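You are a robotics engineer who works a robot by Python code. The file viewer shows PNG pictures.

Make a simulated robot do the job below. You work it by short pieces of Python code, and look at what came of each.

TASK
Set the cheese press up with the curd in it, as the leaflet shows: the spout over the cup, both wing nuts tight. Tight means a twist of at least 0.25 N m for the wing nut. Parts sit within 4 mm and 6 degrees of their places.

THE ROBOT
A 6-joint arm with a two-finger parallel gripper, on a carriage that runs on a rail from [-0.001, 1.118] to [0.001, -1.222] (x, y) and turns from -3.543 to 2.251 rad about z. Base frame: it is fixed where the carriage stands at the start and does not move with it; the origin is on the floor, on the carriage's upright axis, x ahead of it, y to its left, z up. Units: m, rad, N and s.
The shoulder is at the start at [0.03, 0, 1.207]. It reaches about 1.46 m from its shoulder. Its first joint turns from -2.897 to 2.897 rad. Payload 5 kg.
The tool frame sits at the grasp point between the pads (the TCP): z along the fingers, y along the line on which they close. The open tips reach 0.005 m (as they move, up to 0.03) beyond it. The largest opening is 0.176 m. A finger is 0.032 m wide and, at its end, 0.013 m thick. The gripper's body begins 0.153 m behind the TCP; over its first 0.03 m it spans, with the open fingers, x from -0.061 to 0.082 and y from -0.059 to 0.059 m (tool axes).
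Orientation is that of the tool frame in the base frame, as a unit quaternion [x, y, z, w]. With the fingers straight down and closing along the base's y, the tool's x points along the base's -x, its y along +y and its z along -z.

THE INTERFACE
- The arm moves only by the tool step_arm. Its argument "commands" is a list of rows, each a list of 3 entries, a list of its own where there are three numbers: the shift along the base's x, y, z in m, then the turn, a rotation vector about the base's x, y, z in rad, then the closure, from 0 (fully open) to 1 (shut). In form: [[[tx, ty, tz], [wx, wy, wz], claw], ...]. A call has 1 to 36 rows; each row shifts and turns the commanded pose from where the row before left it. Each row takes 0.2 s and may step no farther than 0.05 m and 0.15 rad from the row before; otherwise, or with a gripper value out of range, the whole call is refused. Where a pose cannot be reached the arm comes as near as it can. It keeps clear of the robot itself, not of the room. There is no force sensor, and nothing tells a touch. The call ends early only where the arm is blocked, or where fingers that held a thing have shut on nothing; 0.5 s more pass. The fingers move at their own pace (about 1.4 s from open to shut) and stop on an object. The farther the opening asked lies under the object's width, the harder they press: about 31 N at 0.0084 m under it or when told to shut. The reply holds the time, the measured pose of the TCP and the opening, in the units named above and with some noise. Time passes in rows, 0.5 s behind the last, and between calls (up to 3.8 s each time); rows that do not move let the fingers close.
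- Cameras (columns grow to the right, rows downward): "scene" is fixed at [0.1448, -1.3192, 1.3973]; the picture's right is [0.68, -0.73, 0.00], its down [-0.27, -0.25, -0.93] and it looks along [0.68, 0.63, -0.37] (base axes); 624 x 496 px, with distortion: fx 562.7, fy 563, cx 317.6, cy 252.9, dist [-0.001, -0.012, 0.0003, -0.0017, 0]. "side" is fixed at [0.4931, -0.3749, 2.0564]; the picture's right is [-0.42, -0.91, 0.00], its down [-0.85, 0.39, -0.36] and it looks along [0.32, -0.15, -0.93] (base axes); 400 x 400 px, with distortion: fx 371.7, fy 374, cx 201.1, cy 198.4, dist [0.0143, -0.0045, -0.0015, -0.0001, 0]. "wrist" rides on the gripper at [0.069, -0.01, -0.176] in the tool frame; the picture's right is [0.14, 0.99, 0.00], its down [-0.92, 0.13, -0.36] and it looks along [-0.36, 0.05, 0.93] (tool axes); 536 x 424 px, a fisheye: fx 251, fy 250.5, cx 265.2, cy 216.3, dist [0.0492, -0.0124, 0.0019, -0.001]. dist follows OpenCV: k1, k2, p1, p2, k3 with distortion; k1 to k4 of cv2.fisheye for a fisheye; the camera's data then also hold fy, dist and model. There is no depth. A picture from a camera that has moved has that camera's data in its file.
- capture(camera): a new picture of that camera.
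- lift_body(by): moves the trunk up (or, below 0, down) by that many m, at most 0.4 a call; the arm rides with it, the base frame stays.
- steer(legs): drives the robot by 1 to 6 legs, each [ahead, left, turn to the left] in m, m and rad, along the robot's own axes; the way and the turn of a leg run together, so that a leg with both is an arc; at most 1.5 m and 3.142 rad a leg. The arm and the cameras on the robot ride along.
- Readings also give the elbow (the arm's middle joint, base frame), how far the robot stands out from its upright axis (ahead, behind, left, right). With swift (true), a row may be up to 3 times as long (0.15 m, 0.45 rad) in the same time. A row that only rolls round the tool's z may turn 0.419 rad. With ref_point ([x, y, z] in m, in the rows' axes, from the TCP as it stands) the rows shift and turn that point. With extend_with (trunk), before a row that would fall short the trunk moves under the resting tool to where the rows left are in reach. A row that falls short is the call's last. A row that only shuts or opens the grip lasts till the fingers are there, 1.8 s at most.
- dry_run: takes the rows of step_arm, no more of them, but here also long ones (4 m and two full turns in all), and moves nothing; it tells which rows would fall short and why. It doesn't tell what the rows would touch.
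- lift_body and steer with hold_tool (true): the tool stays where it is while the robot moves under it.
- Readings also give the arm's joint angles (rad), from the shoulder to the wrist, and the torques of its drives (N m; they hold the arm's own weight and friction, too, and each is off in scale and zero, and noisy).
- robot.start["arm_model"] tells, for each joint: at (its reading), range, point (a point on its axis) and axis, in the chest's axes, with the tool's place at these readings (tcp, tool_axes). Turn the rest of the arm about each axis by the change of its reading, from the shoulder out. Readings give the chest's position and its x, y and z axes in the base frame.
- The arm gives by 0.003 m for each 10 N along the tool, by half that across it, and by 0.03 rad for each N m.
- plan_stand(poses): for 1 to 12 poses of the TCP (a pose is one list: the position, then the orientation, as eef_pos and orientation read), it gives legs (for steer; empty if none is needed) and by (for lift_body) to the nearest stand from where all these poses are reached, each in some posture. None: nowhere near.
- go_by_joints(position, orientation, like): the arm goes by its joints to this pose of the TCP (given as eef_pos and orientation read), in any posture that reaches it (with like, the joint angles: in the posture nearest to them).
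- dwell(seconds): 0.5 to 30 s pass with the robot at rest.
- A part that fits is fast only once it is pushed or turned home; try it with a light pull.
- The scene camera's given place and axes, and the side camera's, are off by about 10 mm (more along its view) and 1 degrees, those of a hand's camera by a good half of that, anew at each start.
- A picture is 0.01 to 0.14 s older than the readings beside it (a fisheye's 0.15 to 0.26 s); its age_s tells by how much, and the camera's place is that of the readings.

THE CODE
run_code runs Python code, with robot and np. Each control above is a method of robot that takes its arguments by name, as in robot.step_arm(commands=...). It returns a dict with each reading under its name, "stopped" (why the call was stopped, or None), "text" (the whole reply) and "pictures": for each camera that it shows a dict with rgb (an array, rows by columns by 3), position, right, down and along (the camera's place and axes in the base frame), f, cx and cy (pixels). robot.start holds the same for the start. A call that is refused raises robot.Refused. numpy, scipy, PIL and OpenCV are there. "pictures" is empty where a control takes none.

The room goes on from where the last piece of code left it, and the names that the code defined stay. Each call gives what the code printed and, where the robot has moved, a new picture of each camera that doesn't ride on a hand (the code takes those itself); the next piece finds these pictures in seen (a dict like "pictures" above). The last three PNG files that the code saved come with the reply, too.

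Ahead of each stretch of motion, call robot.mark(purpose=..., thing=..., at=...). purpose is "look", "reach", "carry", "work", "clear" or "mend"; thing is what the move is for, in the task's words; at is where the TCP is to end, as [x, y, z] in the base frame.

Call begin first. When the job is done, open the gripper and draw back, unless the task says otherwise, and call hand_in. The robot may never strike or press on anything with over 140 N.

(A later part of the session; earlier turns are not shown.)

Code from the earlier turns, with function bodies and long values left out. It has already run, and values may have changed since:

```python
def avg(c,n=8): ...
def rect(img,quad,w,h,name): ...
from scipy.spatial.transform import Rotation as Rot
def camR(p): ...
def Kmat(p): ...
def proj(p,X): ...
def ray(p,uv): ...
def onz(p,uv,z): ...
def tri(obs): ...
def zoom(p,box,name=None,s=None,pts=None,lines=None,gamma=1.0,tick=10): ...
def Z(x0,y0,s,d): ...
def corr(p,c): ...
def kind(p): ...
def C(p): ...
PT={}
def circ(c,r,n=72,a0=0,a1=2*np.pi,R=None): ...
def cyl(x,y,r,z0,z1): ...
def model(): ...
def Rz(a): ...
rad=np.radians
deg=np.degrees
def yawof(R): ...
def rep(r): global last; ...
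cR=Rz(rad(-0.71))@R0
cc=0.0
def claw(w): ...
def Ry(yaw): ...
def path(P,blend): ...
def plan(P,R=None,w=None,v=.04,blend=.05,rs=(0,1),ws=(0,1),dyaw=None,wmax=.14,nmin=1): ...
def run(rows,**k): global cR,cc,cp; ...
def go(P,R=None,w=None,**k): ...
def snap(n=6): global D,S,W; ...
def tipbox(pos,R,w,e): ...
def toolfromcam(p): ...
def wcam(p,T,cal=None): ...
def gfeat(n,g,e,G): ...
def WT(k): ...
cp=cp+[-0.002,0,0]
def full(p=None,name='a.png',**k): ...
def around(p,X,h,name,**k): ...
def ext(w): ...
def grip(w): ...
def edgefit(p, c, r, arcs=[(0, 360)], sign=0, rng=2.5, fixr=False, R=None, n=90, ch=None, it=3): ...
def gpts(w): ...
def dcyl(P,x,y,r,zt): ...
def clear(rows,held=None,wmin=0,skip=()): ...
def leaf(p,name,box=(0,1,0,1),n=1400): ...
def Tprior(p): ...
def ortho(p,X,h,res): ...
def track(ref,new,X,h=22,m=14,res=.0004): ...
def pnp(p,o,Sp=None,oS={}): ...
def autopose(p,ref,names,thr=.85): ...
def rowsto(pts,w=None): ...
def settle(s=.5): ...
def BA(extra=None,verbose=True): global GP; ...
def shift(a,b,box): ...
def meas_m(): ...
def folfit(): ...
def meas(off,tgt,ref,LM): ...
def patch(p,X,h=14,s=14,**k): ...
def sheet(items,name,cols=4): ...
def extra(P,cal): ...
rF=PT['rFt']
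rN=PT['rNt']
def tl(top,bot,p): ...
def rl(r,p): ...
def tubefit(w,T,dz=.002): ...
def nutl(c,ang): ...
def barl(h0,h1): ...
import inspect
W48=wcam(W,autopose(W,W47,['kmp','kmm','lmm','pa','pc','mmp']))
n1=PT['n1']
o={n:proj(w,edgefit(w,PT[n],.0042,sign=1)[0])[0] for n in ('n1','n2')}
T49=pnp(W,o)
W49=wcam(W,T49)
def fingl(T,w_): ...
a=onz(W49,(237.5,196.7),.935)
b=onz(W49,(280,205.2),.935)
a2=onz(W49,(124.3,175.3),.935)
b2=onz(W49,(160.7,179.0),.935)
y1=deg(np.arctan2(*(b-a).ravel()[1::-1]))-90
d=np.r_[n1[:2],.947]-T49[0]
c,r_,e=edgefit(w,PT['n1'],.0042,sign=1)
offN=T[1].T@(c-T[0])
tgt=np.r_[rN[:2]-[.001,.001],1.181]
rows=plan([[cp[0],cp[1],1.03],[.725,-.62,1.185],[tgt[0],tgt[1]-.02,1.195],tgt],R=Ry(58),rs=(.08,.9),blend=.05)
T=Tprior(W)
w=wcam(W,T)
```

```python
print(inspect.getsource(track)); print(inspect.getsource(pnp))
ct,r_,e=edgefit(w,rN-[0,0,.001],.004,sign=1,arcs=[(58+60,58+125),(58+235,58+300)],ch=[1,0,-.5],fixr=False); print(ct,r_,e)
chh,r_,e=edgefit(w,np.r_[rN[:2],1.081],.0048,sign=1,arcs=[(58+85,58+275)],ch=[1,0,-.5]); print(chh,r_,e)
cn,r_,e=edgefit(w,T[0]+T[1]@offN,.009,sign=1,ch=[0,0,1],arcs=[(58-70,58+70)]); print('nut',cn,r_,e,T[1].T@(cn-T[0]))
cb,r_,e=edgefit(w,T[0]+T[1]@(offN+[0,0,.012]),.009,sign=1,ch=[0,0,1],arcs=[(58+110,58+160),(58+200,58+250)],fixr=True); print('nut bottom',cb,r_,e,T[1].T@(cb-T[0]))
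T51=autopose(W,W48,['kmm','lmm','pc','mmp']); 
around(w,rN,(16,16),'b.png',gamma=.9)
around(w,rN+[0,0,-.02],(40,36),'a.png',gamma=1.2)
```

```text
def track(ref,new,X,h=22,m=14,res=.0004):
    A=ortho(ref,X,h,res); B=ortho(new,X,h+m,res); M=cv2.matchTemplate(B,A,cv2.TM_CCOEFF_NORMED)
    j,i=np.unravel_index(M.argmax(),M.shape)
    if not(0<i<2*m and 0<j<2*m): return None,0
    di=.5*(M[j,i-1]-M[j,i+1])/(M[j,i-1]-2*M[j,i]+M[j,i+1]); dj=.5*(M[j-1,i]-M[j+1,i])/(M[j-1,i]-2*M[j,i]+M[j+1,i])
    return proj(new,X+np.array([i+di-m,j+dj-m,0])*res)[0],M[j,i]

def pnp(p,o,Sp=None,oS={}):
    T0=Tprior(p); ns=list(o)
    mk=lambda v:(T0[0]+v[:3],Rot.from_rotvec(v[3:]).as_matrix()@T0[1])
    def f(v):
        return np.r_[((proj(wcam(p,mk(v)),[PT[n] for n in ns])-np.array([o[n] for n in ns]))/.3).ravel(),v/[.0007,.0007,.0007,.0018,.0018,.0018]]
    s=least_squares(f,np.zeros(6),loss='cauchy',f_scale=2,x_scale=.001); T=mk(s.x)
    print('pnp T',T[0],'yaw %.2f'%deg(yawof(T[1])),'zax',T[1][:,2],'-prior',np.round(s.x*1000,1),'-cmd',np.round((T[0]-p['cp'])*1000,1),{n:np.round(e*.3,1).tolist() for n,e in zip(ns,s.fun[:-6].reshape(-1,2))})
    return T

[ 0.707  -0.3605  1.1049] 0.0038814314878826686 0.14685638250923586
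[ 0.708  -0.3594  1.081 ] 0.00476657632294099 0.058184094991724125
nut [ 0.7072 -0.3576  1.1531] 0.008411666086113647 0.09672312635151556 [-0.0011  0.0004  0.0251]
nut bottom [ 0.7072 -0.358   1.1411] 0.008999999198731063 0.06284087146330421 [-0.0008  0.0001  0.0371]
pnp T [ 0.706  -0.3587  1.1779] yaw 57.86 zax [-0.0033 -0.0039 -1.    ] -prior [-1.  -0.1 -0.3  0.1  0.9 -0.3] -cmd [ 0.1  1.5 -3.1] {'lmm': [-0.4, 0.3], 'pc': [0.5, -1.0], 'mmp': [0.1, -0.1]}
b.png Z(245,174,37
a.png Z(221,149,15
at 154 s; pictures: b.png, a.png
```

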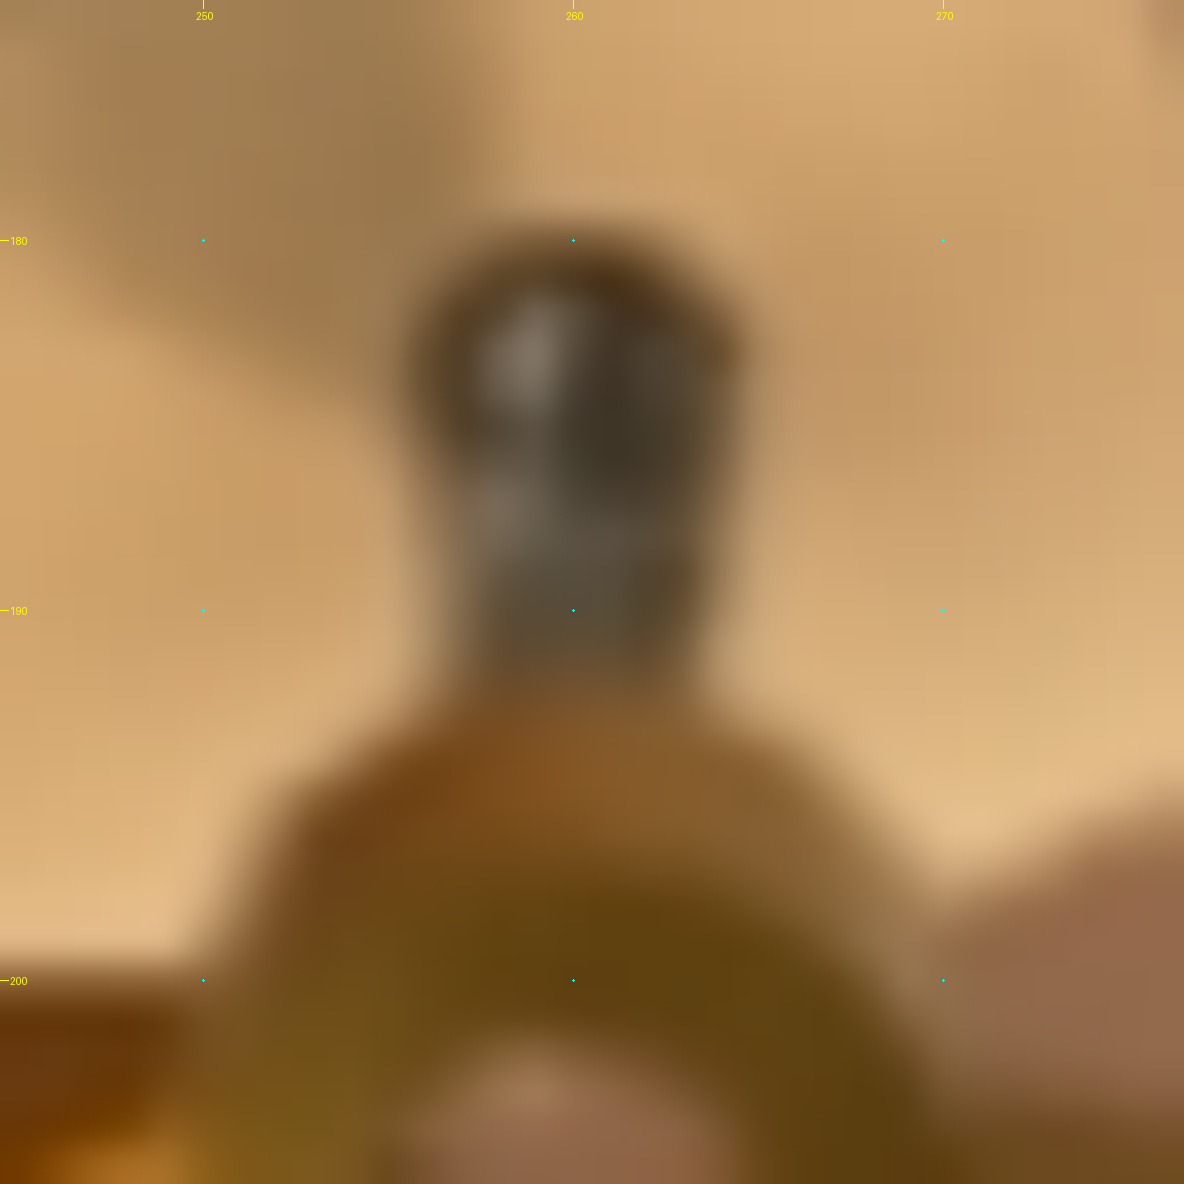

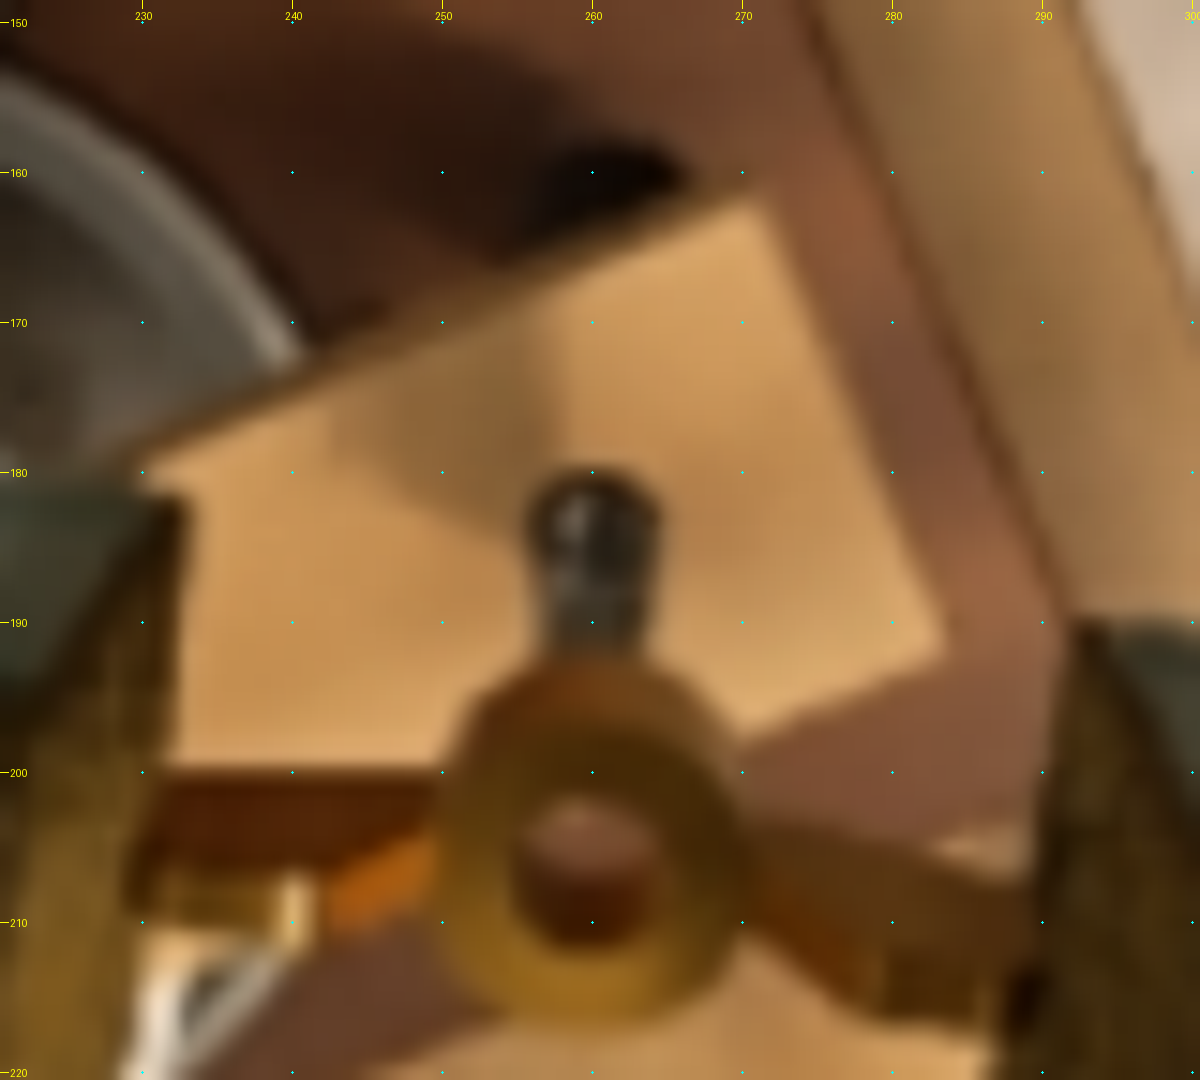

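```python
W51=wcam(W,T51); S51=S
PT['bA']=onz(W51,(270.7,162),1.081).ravel(); PT['bB']=onz(W51,(283.7,192),1.081).ravel(); PT['bC']=onz(W51,(119,263),1.081).ravel(); PT['bD']=onz(W51,(106,240),1.081).ravel()
print(PT['bA'],PT['bB'],PT['bC'],PT['bD'])
LM3=['bA','bB','bC','lmm','kmm','mmp','lpm','mpp']
offB=np.array([-.0008,0,.0373])
d=rN+[0,0,.003]-(T51[0]+T51[1]@offB); print(d)
go([cp+d],v=.012)
d,T,w=meas(offB,rN,W51,LM3)
def nutview(T,w,rod):
    around(w,T[0]+T[1]@offN,(45,40),'b.png',gamma=.8,lines=[circ(T[0]+T[1]@offN,.009),circ(rod,.003),circ(np.r_[rod[:2],1.081],.0047)])
    around(C(S),rod+[0,0,-.002],(26,22),'c.png',gamma=.7,lines=[circ(T[0]+T[1]@offN,.009)])
nutview(T,w,rN)
```

```text
[ 0.687  -0.3768  1.081 ] [ 0.6872 -0.3412  1.081 ] [ 0.9272 -0.3416  1.081 ] [ 0.9235 -0.378   1.081 ]
[ 0.0006 -0.001  -0.0317]
rows 5 cmd [ 0.7066 -0.3612  1.1493] yaw 58.00 w 0.0360
t 155.1 pos [ 0.7079 -0.3599  1.1469] yaw 57.90 zax [ 0.0027 -0.0008 -1.    ] w 0.0475 stopped None
  q [-0.518, 0.548, 0.0, 1.695, -0.002, 0.895, -0.504] tau [6.19, -55.33, -2.48, -14.55, 0.2, -0.6, 0.25] chest [0.0005, -0.7338, 1.2064]
t 155.6 pos [ 0.7078 -0.3599  1.1471] yaw 57.90 zax [ 0.0027 -0.0008 -1.    ] w 0.0475 stopped None
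  q [-0.518, 0.548, 0.0, 1.695, -0.002, 0.895, -0.504] tau [2.12, -54.85, -2.77, -14.54, 0.58, -0.66, 0.52] chest [0.0005, -0.7338, 1.2064]
snap 52 cam in cmd tool [ 0.0676 -0.0094 -0.1742] along [-0.3596  0.0482  0.9319] right [0.1368 0.9905 0.0016]
pnp T [ 0.7075 -0.3598  1.1471] yaw 57.87 zax [ 0.0016  0.0002 -1.    ] -prior [-0.2  0.  -0.2  0.3  0.8 -0.7] -cmd [ 0.9  1.4 -2.2] {'lmm': [0.3, 0.4], 'kmm': [-0.1, -0.1], 'mmp': [-0.2, -0.1], 'lpm': [0.0, -0.2], 'mpp': [0.0, -0.0]}
offset [-0.001 -0.    -0.004]
b.png Z(215,167,13
c.png Z(115,173,23
at 156 s; pictures: scene, side, b.png, c.png
```

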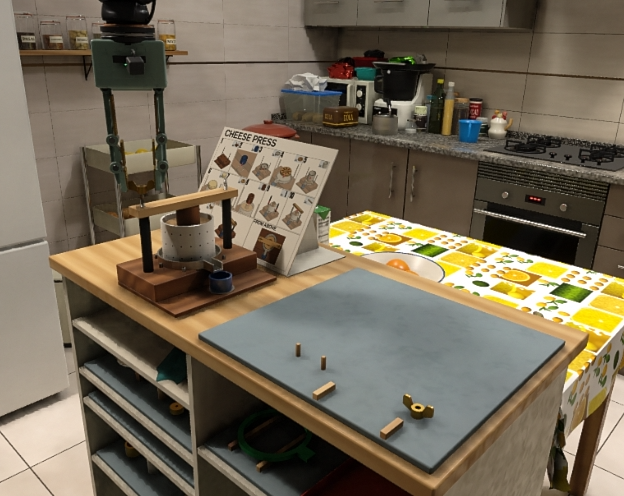

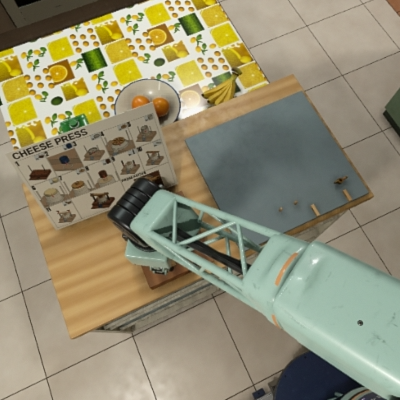

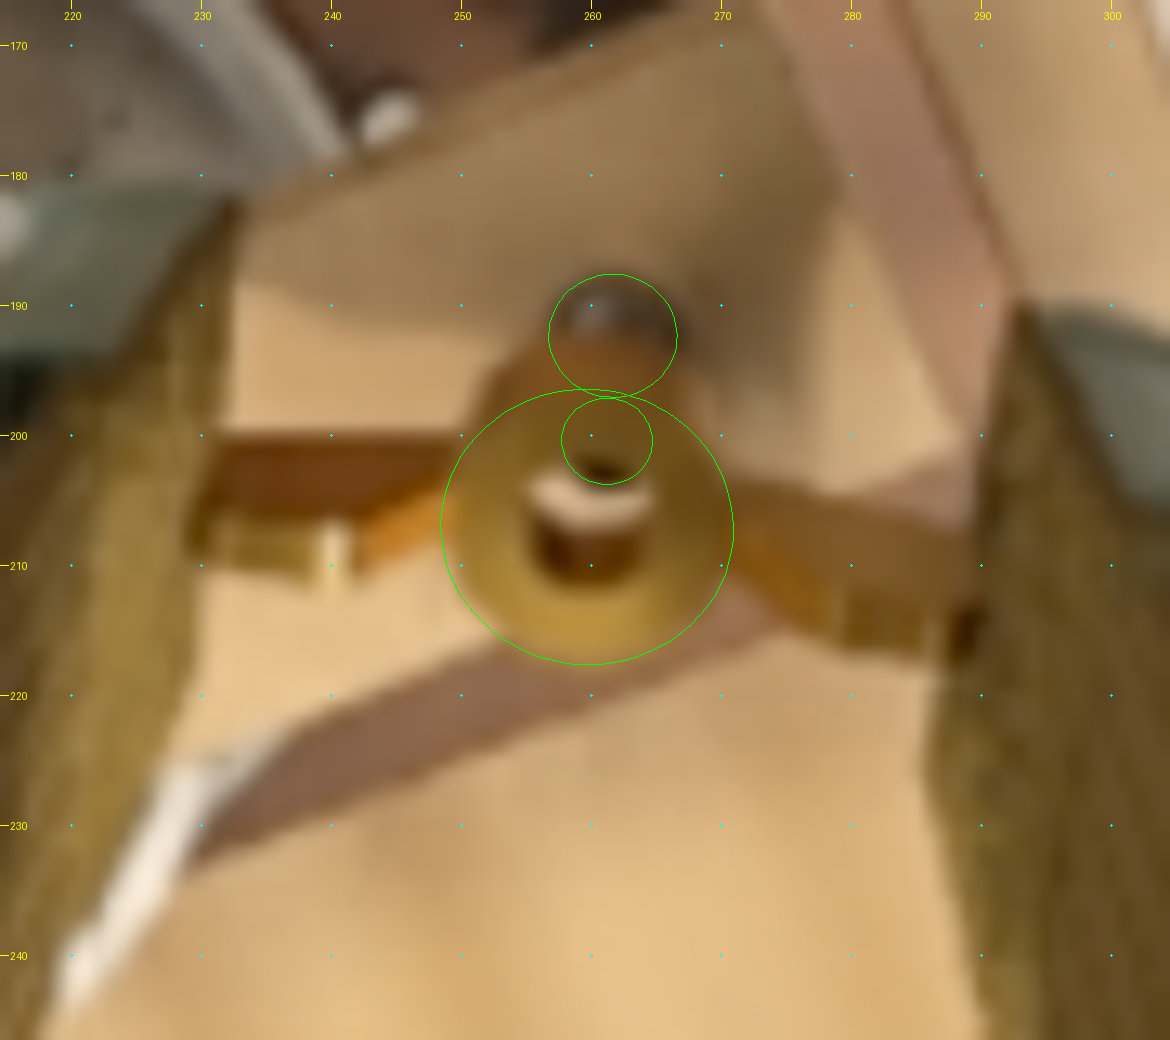

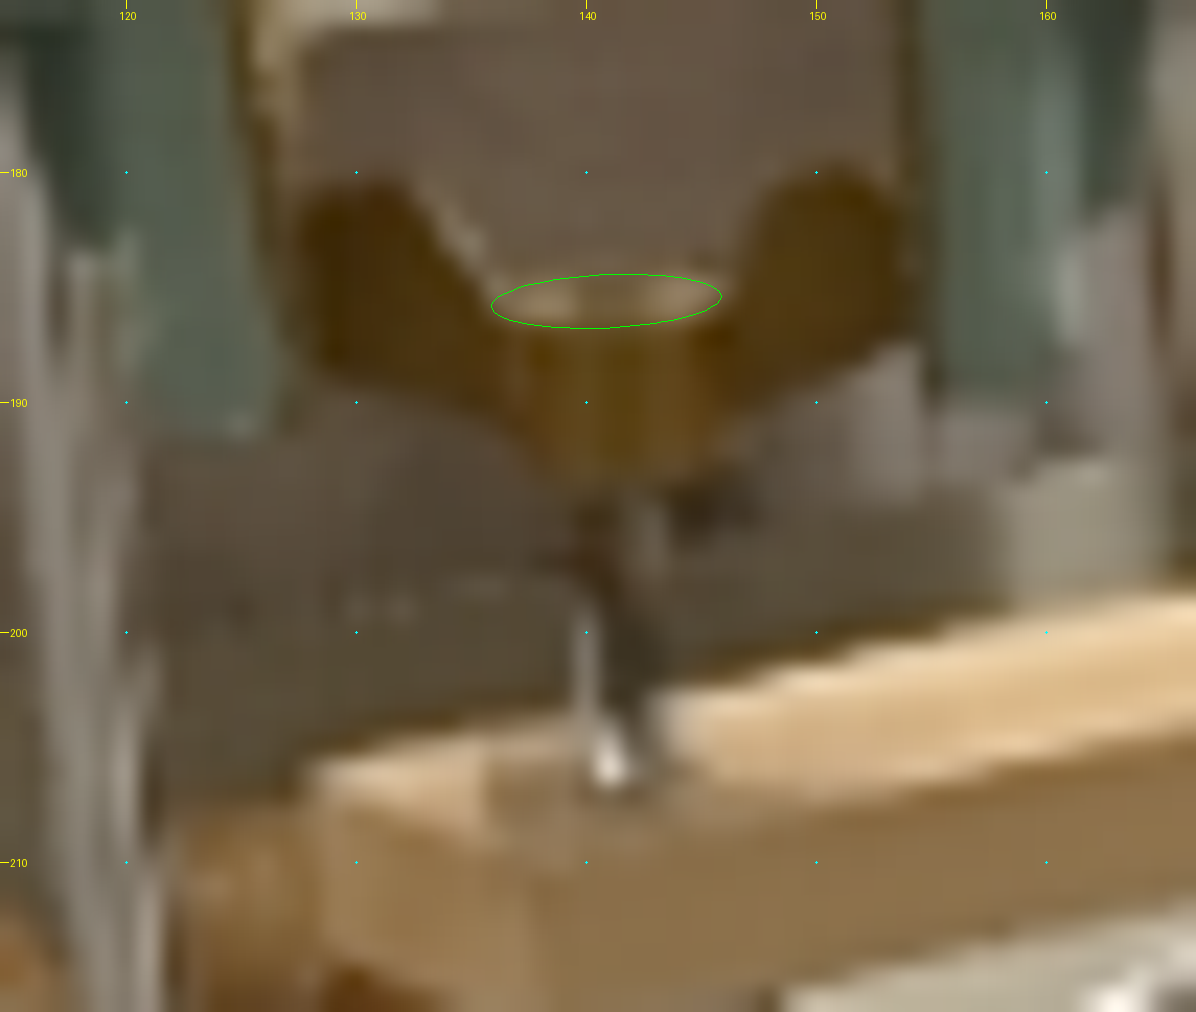

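```python
W52=w; T52=T
run(rowsto([cp+[-.0007,0,-.002],cp+[-.0007,0,-.0045],cp+[-.0007,0,-.0075]]))
d,T,w=meas(offB,rN,W52,LM3); nutview(T,w,rN)
```

```text
rows 3 cmd [ 0.7059 -0.3612  1.1418] yaw 58.00 w 0.0360
t 156.6 pos [ 0.7072 -0.3588  1.1388] yaw 57.90 zax [ 0.0027 -0.0008 -1.    ] w 0.0475 stopped None
  q [-0.518, 0.555, 0.0, 1.702, -0.002, 0.881, -0.503] tau [1.97, -52.88, -4.53, -14.59, -0.04, -0.91, 0.22] chest [0.0004, -0.7339, 1.2064]
t 157.1 pos [ 0.7072 -0.3588  1.1386] yaw 57.90 zax [ 0.0027 -0.0008 -1.    ] w 0.0475 stopped None
  q [-0.518, 0.555, 0.0, 1.702, -0.002, 0.881, -0.504] tau [4.27, -55.52, -2.61, -12.09, 0.03, -0.8, -0.18] chest [0.0005, -0.7338, 1.2064]
snap 53 cam in cmd tool [ 0.0666 -0.0096 -0.1725] along [-0.3606  0.0481  0.9314] right [0.1356 0.9907 0.0013]
pnp T [ 0.707  -0.3595  1.1383] yaw 57.89 zax [ 0.0016 -0.0001 -1.    ] -prior [-0.5 -0.6 -0.2 -0.5  0.8  0.3] -cmd [ 1.1  1.7 -3.5] {'bC': [0.0, -0.1], 'lmm': [0.1, -0.2], 'kmm': [0.0, -0.1], 'mmp': [-0.0, 0.1], 'lpm': [-0.1, 0.1], 'mpp': [0.1, 0.0]}
offset [-0.0005 -0.0004  0.0048]
b.png Z(215,167,13
c.png Z(115,173,23
at 157 s; pictures: scene, side, b.png, c.png
```

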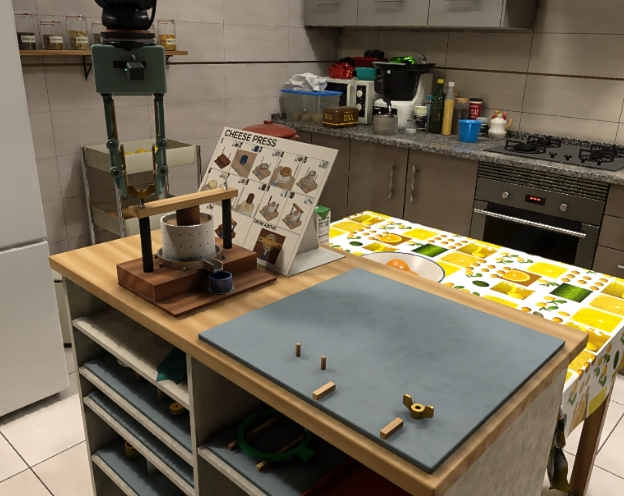

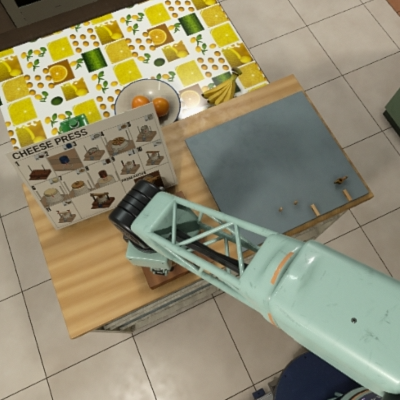

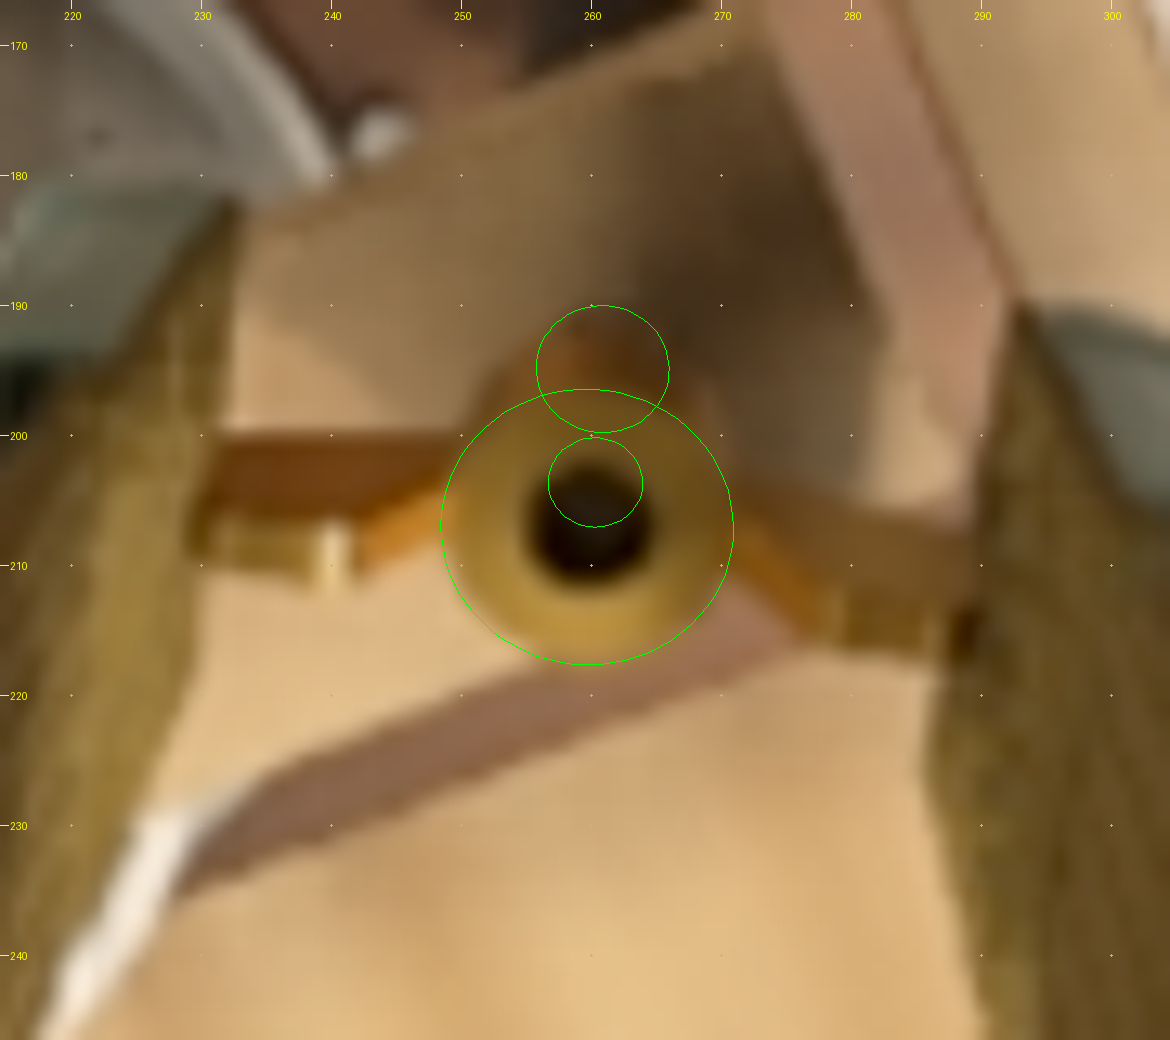

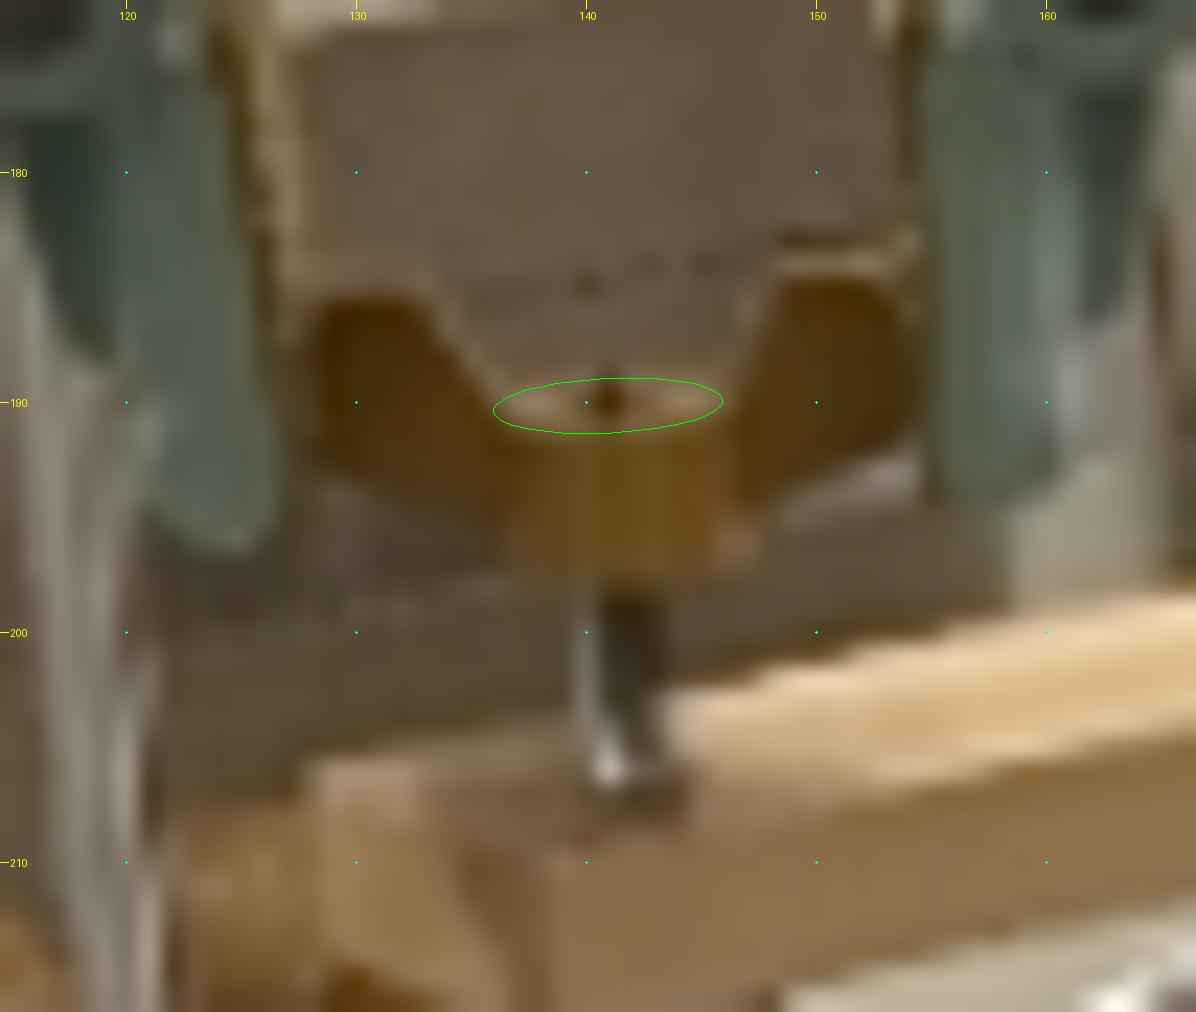

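```python
W53=w
robot.mark(purpose='work',thing='wing nut',at=[rN[0],rN[1],1.119])
for k in range(4):
    run(rowsto([cp+[0,0,-.0025],cp+[0,0,-.005]]))
    dz=last['eef_pos'][2]-cp[2]; print('dz',dz)
    if dz>-.0012: break
d,T,w=meas(offB,rN,W53,LM3); nutview(T,w,rN)
```

```text
rows 2 cmd [ 0.7059 -0.3612  1.1368] yaw 58.00 w 0.0360
t 157.9 pos [ 0.7073 -0.3601  1.1331] yaw 58.00 zax [-0.001   0.0017 -1.    ] w 0.0475 stopped None
  q [-0.517, 0.56, 0.0, 1.707, 0.003, 0.873, -0.508] tau [3.23, -53.63, -2.06, -13.53, -0.59, -0.77, 0.48] chest [0.0005, -0.7337, 1.2064]
dz -0.0036904145973564173
rows 2 cmd [ 0.7059 -0.3612  1.1318] yaw 58.00 w 0.0360
t 158.6 pos [ 0.7068 -0.3612  1.1283] yaw 57.90 zax [ 0.0033  0.0064 -1.    ] w 0.0475 stopped None
  q [-0.517, 0.564, 0.0, 1.714, 0.003, 0.86, -0.51] tau [4.83, -54.83, -2.15, -12.75, -0.76, -0.31, 0.19] chest [0.0004, -0.7337, 1.2064]
dz -0.0034904145973564393
rows 2 cmd [ 0.7059 -0.3612  1.1268] yaw 58.00 w 0.0360
t 159.2 pos [ 0.7056 -0.3598  1.1253] yaw 57.90 zax [-0.001   0.0018 -1.    ] w 0.0475 stopped None
  q [-0.518, 0.567, 0.0, 1.714, 0.002, 0.862, -0.506] tau [7.68, -53.22, -1.98, -11.42, -0.56, -0.82, 0.45] chest [0.0003, -0.7337, 1.2065]
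dz -0.0014904145973566596
rows 2 cmd [ 0.7059 -0.3612  1.1218] yaw 58.00 w 0.0360
t 160.0 pos [ 0.7064 -0.3603  1.125 ] yaw 57.90 zax [ 0.0008  0.0027 -1.    ] w 0.0475 stopped None
  q [-0.518, 0.569, 0.0, 1.714, 0.002, 0.857, -0.506] tau [6.82, -45.19, -2.34, -10.42, -0.53, -1.77, 0.27] chest [-0.0007, -0.7353, 1.2071]
dz 0.003209585402643267
t 160.5 pos [ 0.7064 -0.3603  1.1249] yaw 57.90 zax [ 0.0008  0.0027 -1.    ] w 0.0475 stopped None
  q [-0.518, 0.569, 0.0, 1.714, 0.002, 0.857, -0.506] tau [5.63, -42.06, -3.72, -9.32, -0.54, -1.73, 0.1] chest [-0.0007, -0.7353, 1.2071]
snap 54 cam in cmd tool [ 0.0693 -0.0086 -0.1794] along [-0.3608  0.0489  0.9314] right [0.1347 0.9909 0.0002]
pnp T [ 0.7066 -0.3592  1.1242] yaw 57.81 zax [-0.0004  0.0009 -1.    ] -prior [ 0.8  1.2 -0.9 -1.6  1.4 -0.8] -cmd [0.7 2.  2.4] {'bA': [-0.1, 0.5], 'bC': [0.4, -0.4], 'lmm': [-0.1, 0.2], 'kmm': [0.1, 0.1], 'mmp': [-0.1, -0.3], 'lpm': [0.1, -0.3], 'mpp': [-0.2, 0.0]}
offset [-0.0001 -0.0007  0.0189]
b.png Z(215,167,13
c.png Z(115,173,23
at 161 s; pictures: scene, side, b.png, c.png
```

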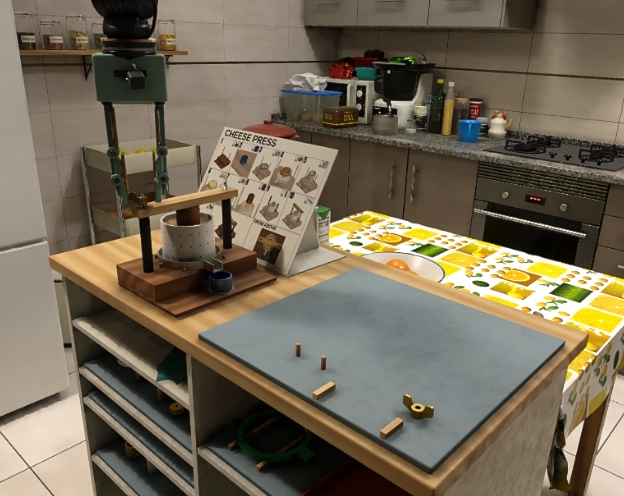

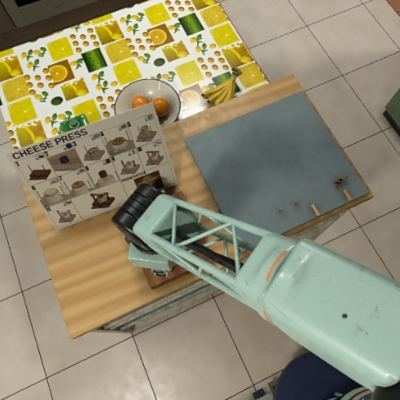

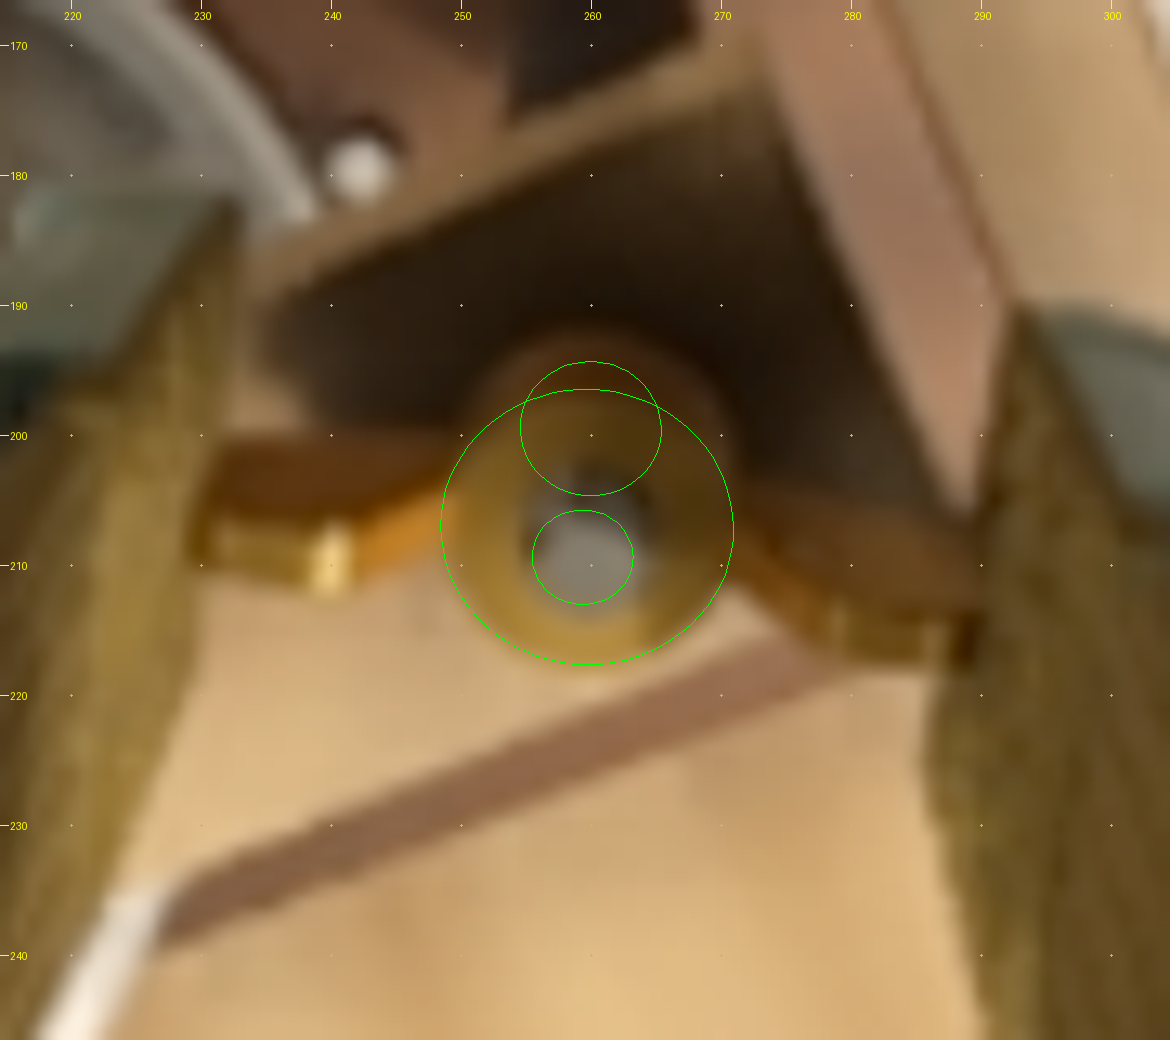

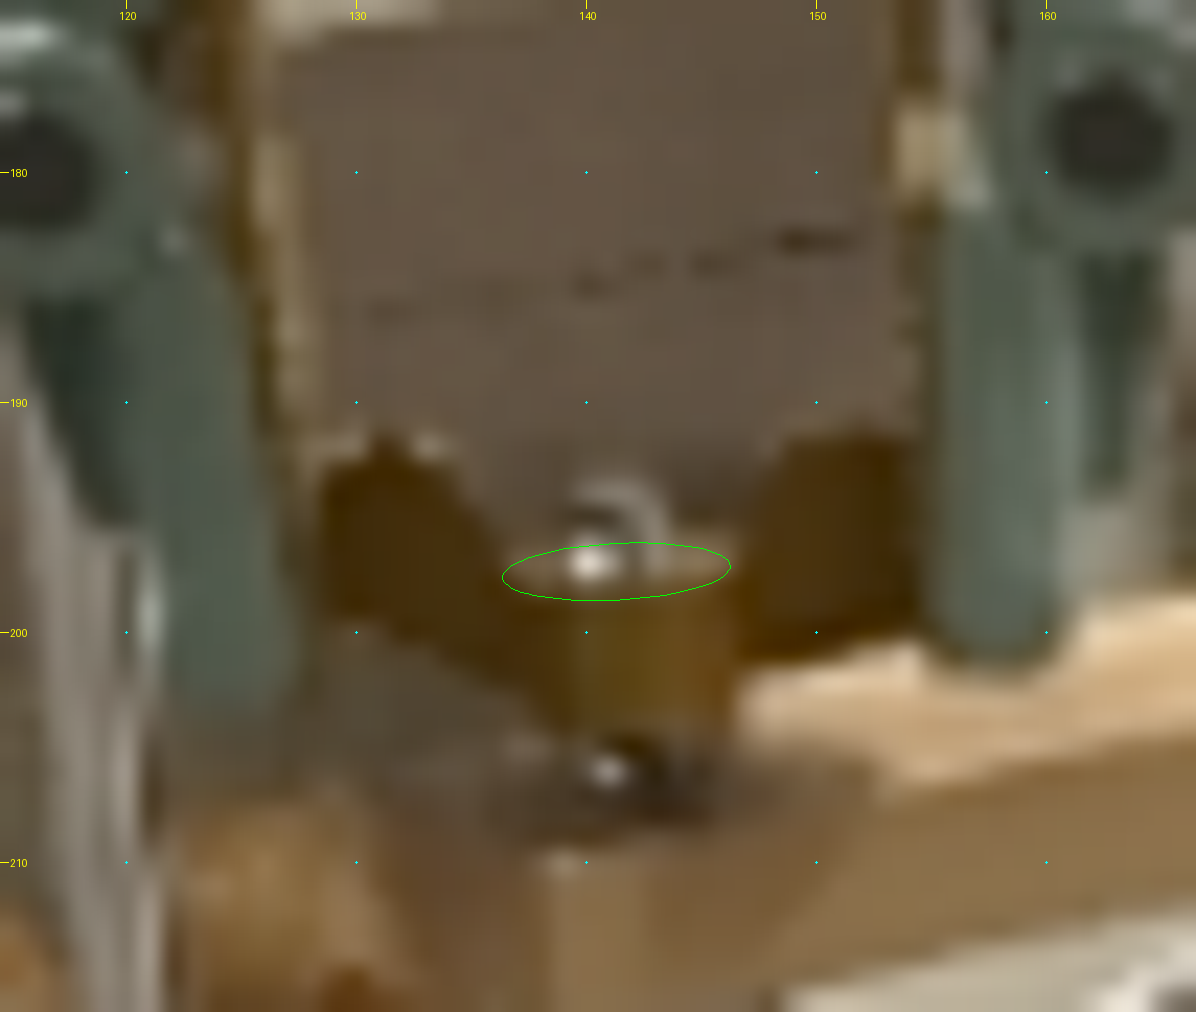

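```python
W54=w; S54=S
def roll(dy,dz=0,off=(0,0,0),dxy=(0,0),w=None,step=.40,ease=True):
    a=rad(dy); n=int(np.ceil(abs(a)/step+(0.9 if ease and abs(a)>.6 else 0)))
    wt=np.ones(n)
    if ease and n>2: wt[0]=wt[-1]=.55
    F=np.r_[0,np.cumsum(wt)]/wt.sum(); o=cR@np.array(off,float); o[2]=0
    X=np.array([o-Rot.from_rotvec([0,0,a*f]).apply(o)+f*np.r_[dxy,dz] for f in F])
    return [[(X[i+1]-X[i]).tolist(),[0,0,float(a*(F[i+1]-F[i]))],cc if w is None else claw(w)] for i in range(n)]
def lag():
    R=Rot.from_quat(last['orientation']).as_matrix(); v=Rot.from_matrix(R@cR.T).as_rotvec(); print('  lag',v,'dpos',np.array(last['eef_pos'])-cp,'j7 tau',last['joint torques'][6]); return v[2]
try:
    run(roll(-90,dz=.0015,off=(-.0006,0,0)))
except robot.Refused as e:
    print('refused',e); run(roll(-90))
lag(); snap()
T=Tprior(W); w=wcam(W,T); nutview(T,w,rN)
```

```text
rows 5 cmd [ 0.7057 -0.3604  1.1233] yaw -32.00 w 0.0360
t 162.1 pos [ 0.7076 -0.3584  1.123 ] yaw -32.16 zax [-0.0033  0.003  -1.    ] w 0.0475 stopped None
  q [-0.518, 0.569, 0.0, 1.714, 0.005, 0.859, 1.063] tau [4.88, -48.12, -3.76, -11.94, -0.87, -1.05, 0.11] chest [-0.0002, -0.735, 1.207]
  lag [ 0.003   0.0033 -0.0028] dpos [ 0.0019  0.002  -0.0003] j7 tau 0.11
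snap 55 cam in cmd tool [ 0.0694 -0.0073 -0.1776] along [-0.3565  0.0511  0.9329] right [ 0.1351  0.9908 -0.0026]
b.png Z(215,167,13
c.png Z(115,173,23
at 162 s; pictures: scene, side, b.png, c.png
```

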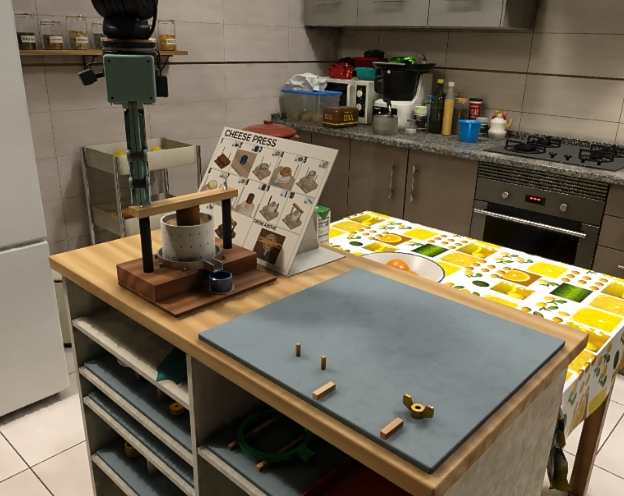

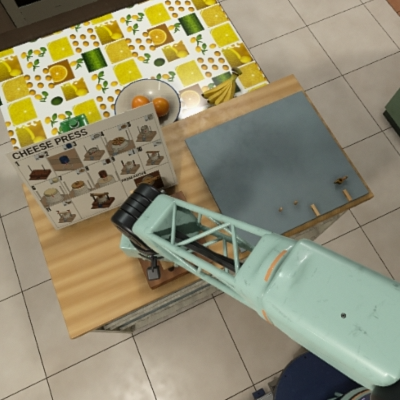

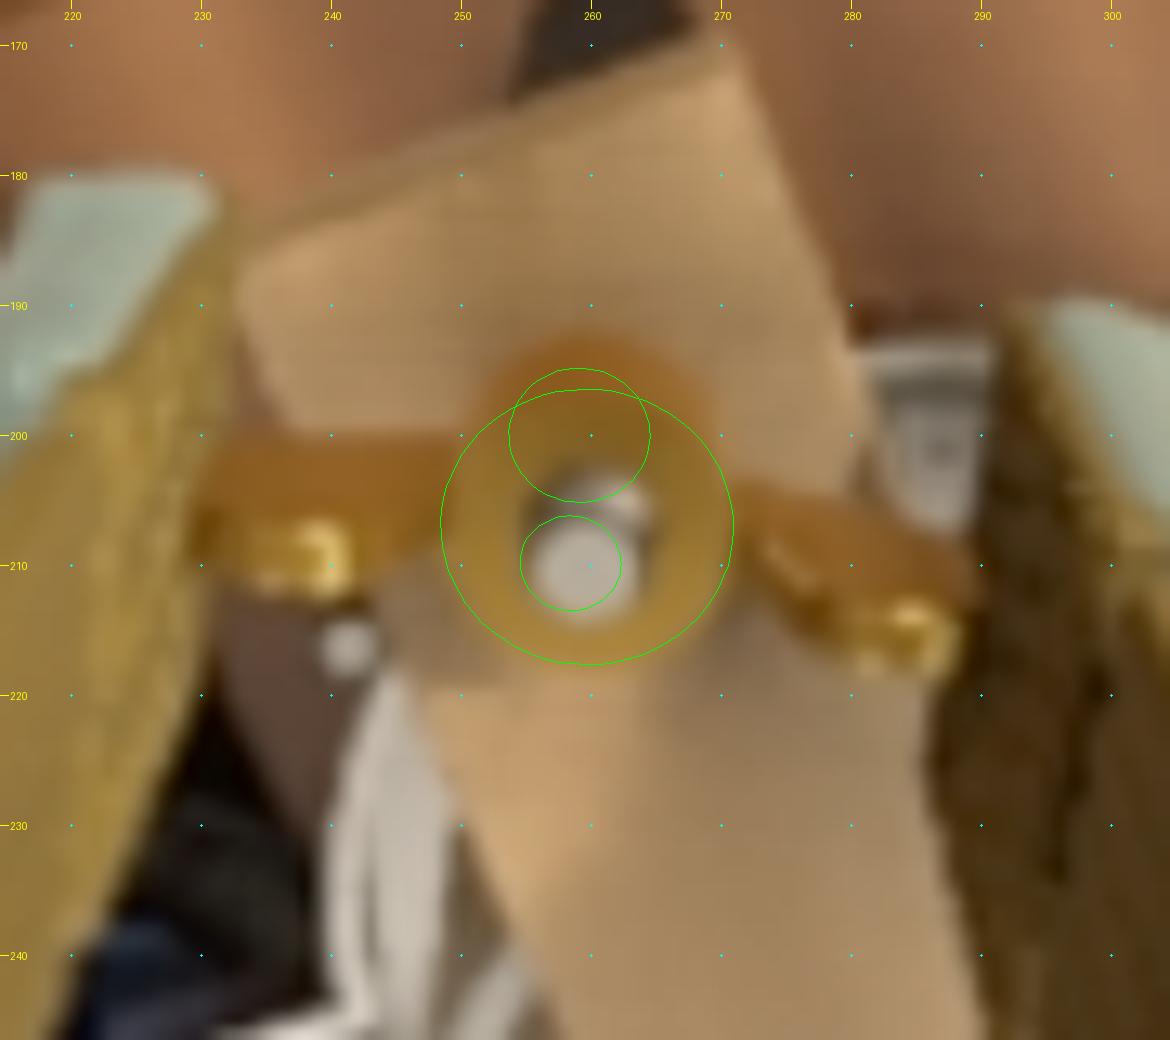

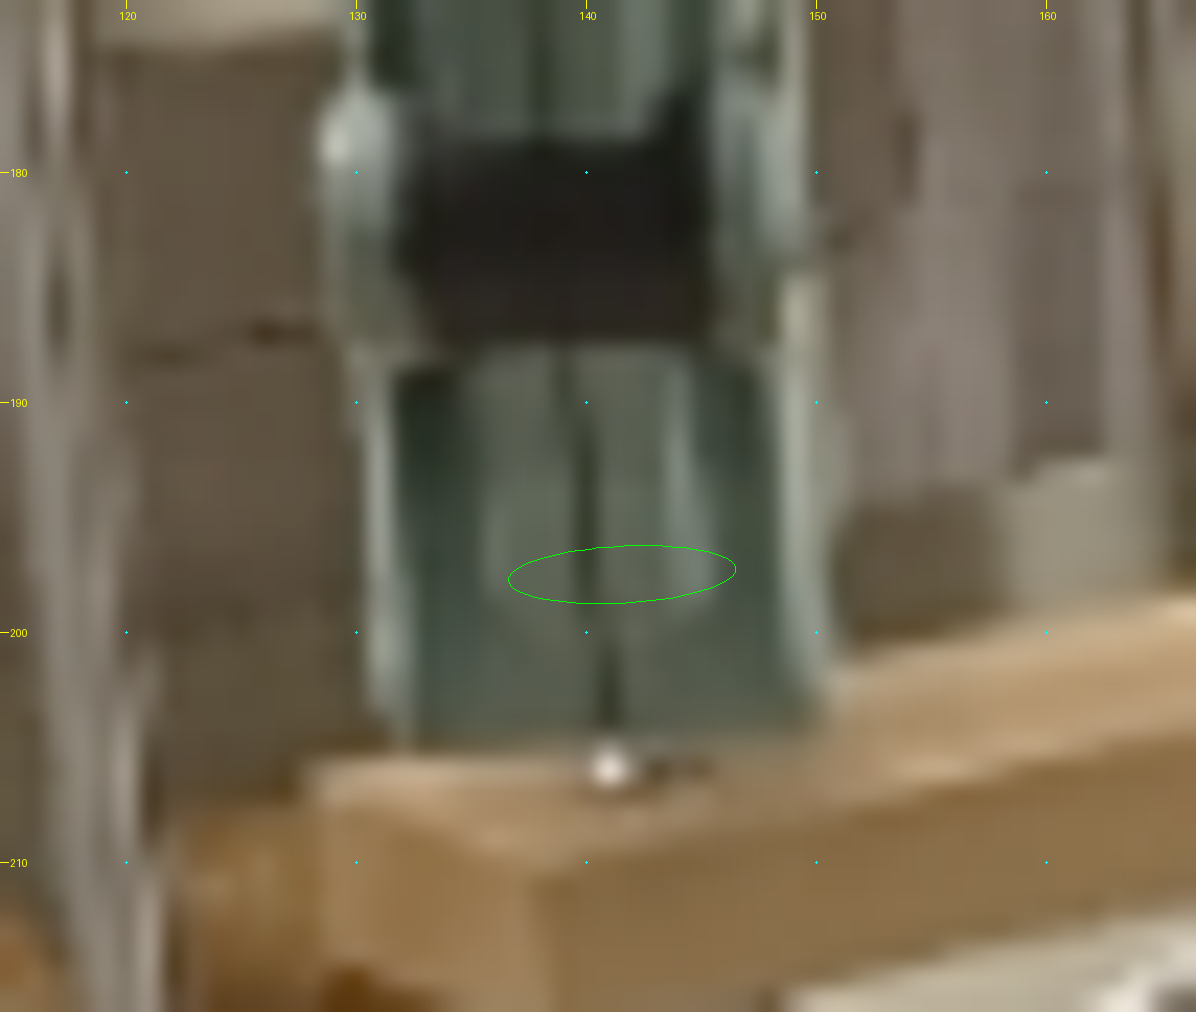

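```python
run(roll(-90,dz=-.0003,off=(-.0008,0,0),dxy=(-.0003,-.0004))); lag(); snap()
T=Tprior(W); w=wcam(W,T); print(T[0]); nutview(T,w,rN)
def hl(rod,zb): return [circ(np.r_[rod[:2],zb+.0125],.009)]
around(C(S54),rN+[0,0,-.002],(26,22),'a.png',gamma=.7)
around(C(S),rN+[0,0,-.002],(26,22),'c.png',gamma=.7)
```

```text
rows 5 cmd [ 0.7065 -0.3605  1.123 ] yaw -122.00 w 0.0360
t 163.6 pos [ 0.7059 -0.3584  1.1234] yaw -121.85 zax [ 0.0025  0.0037 -1.    ] w 0.0475 stopped None
  q [-0.518, 0.569, 0.0, 1.714, 0.002, 0.853, 2.63] tau [3.23, -47.75, -1.15, -10.12, -0.85, -0.75, 0.3] chest [-0.0003, -0.735, 1.2071]
  lag [ 0.0037 -0.0025  0.0027] dpos [-0.0006  0.0021  0.0004] j7 tau 0.3
snap 56 cam in cmd tool [ 0.0712 -0.0107 -0.1792] along [-0.3544  0.0519  0.9337] right [ 0.1421  0.9898 -0.001 ]
[ 0.7067 -0.3581  1.1247]
b.png Z(215,167,13
c.png Z(115,173,23
a.png Z(115,173,23
c.png Z(115,173,23
at 164 s; pictures: scene, side, b.png, a.png, c.png
```

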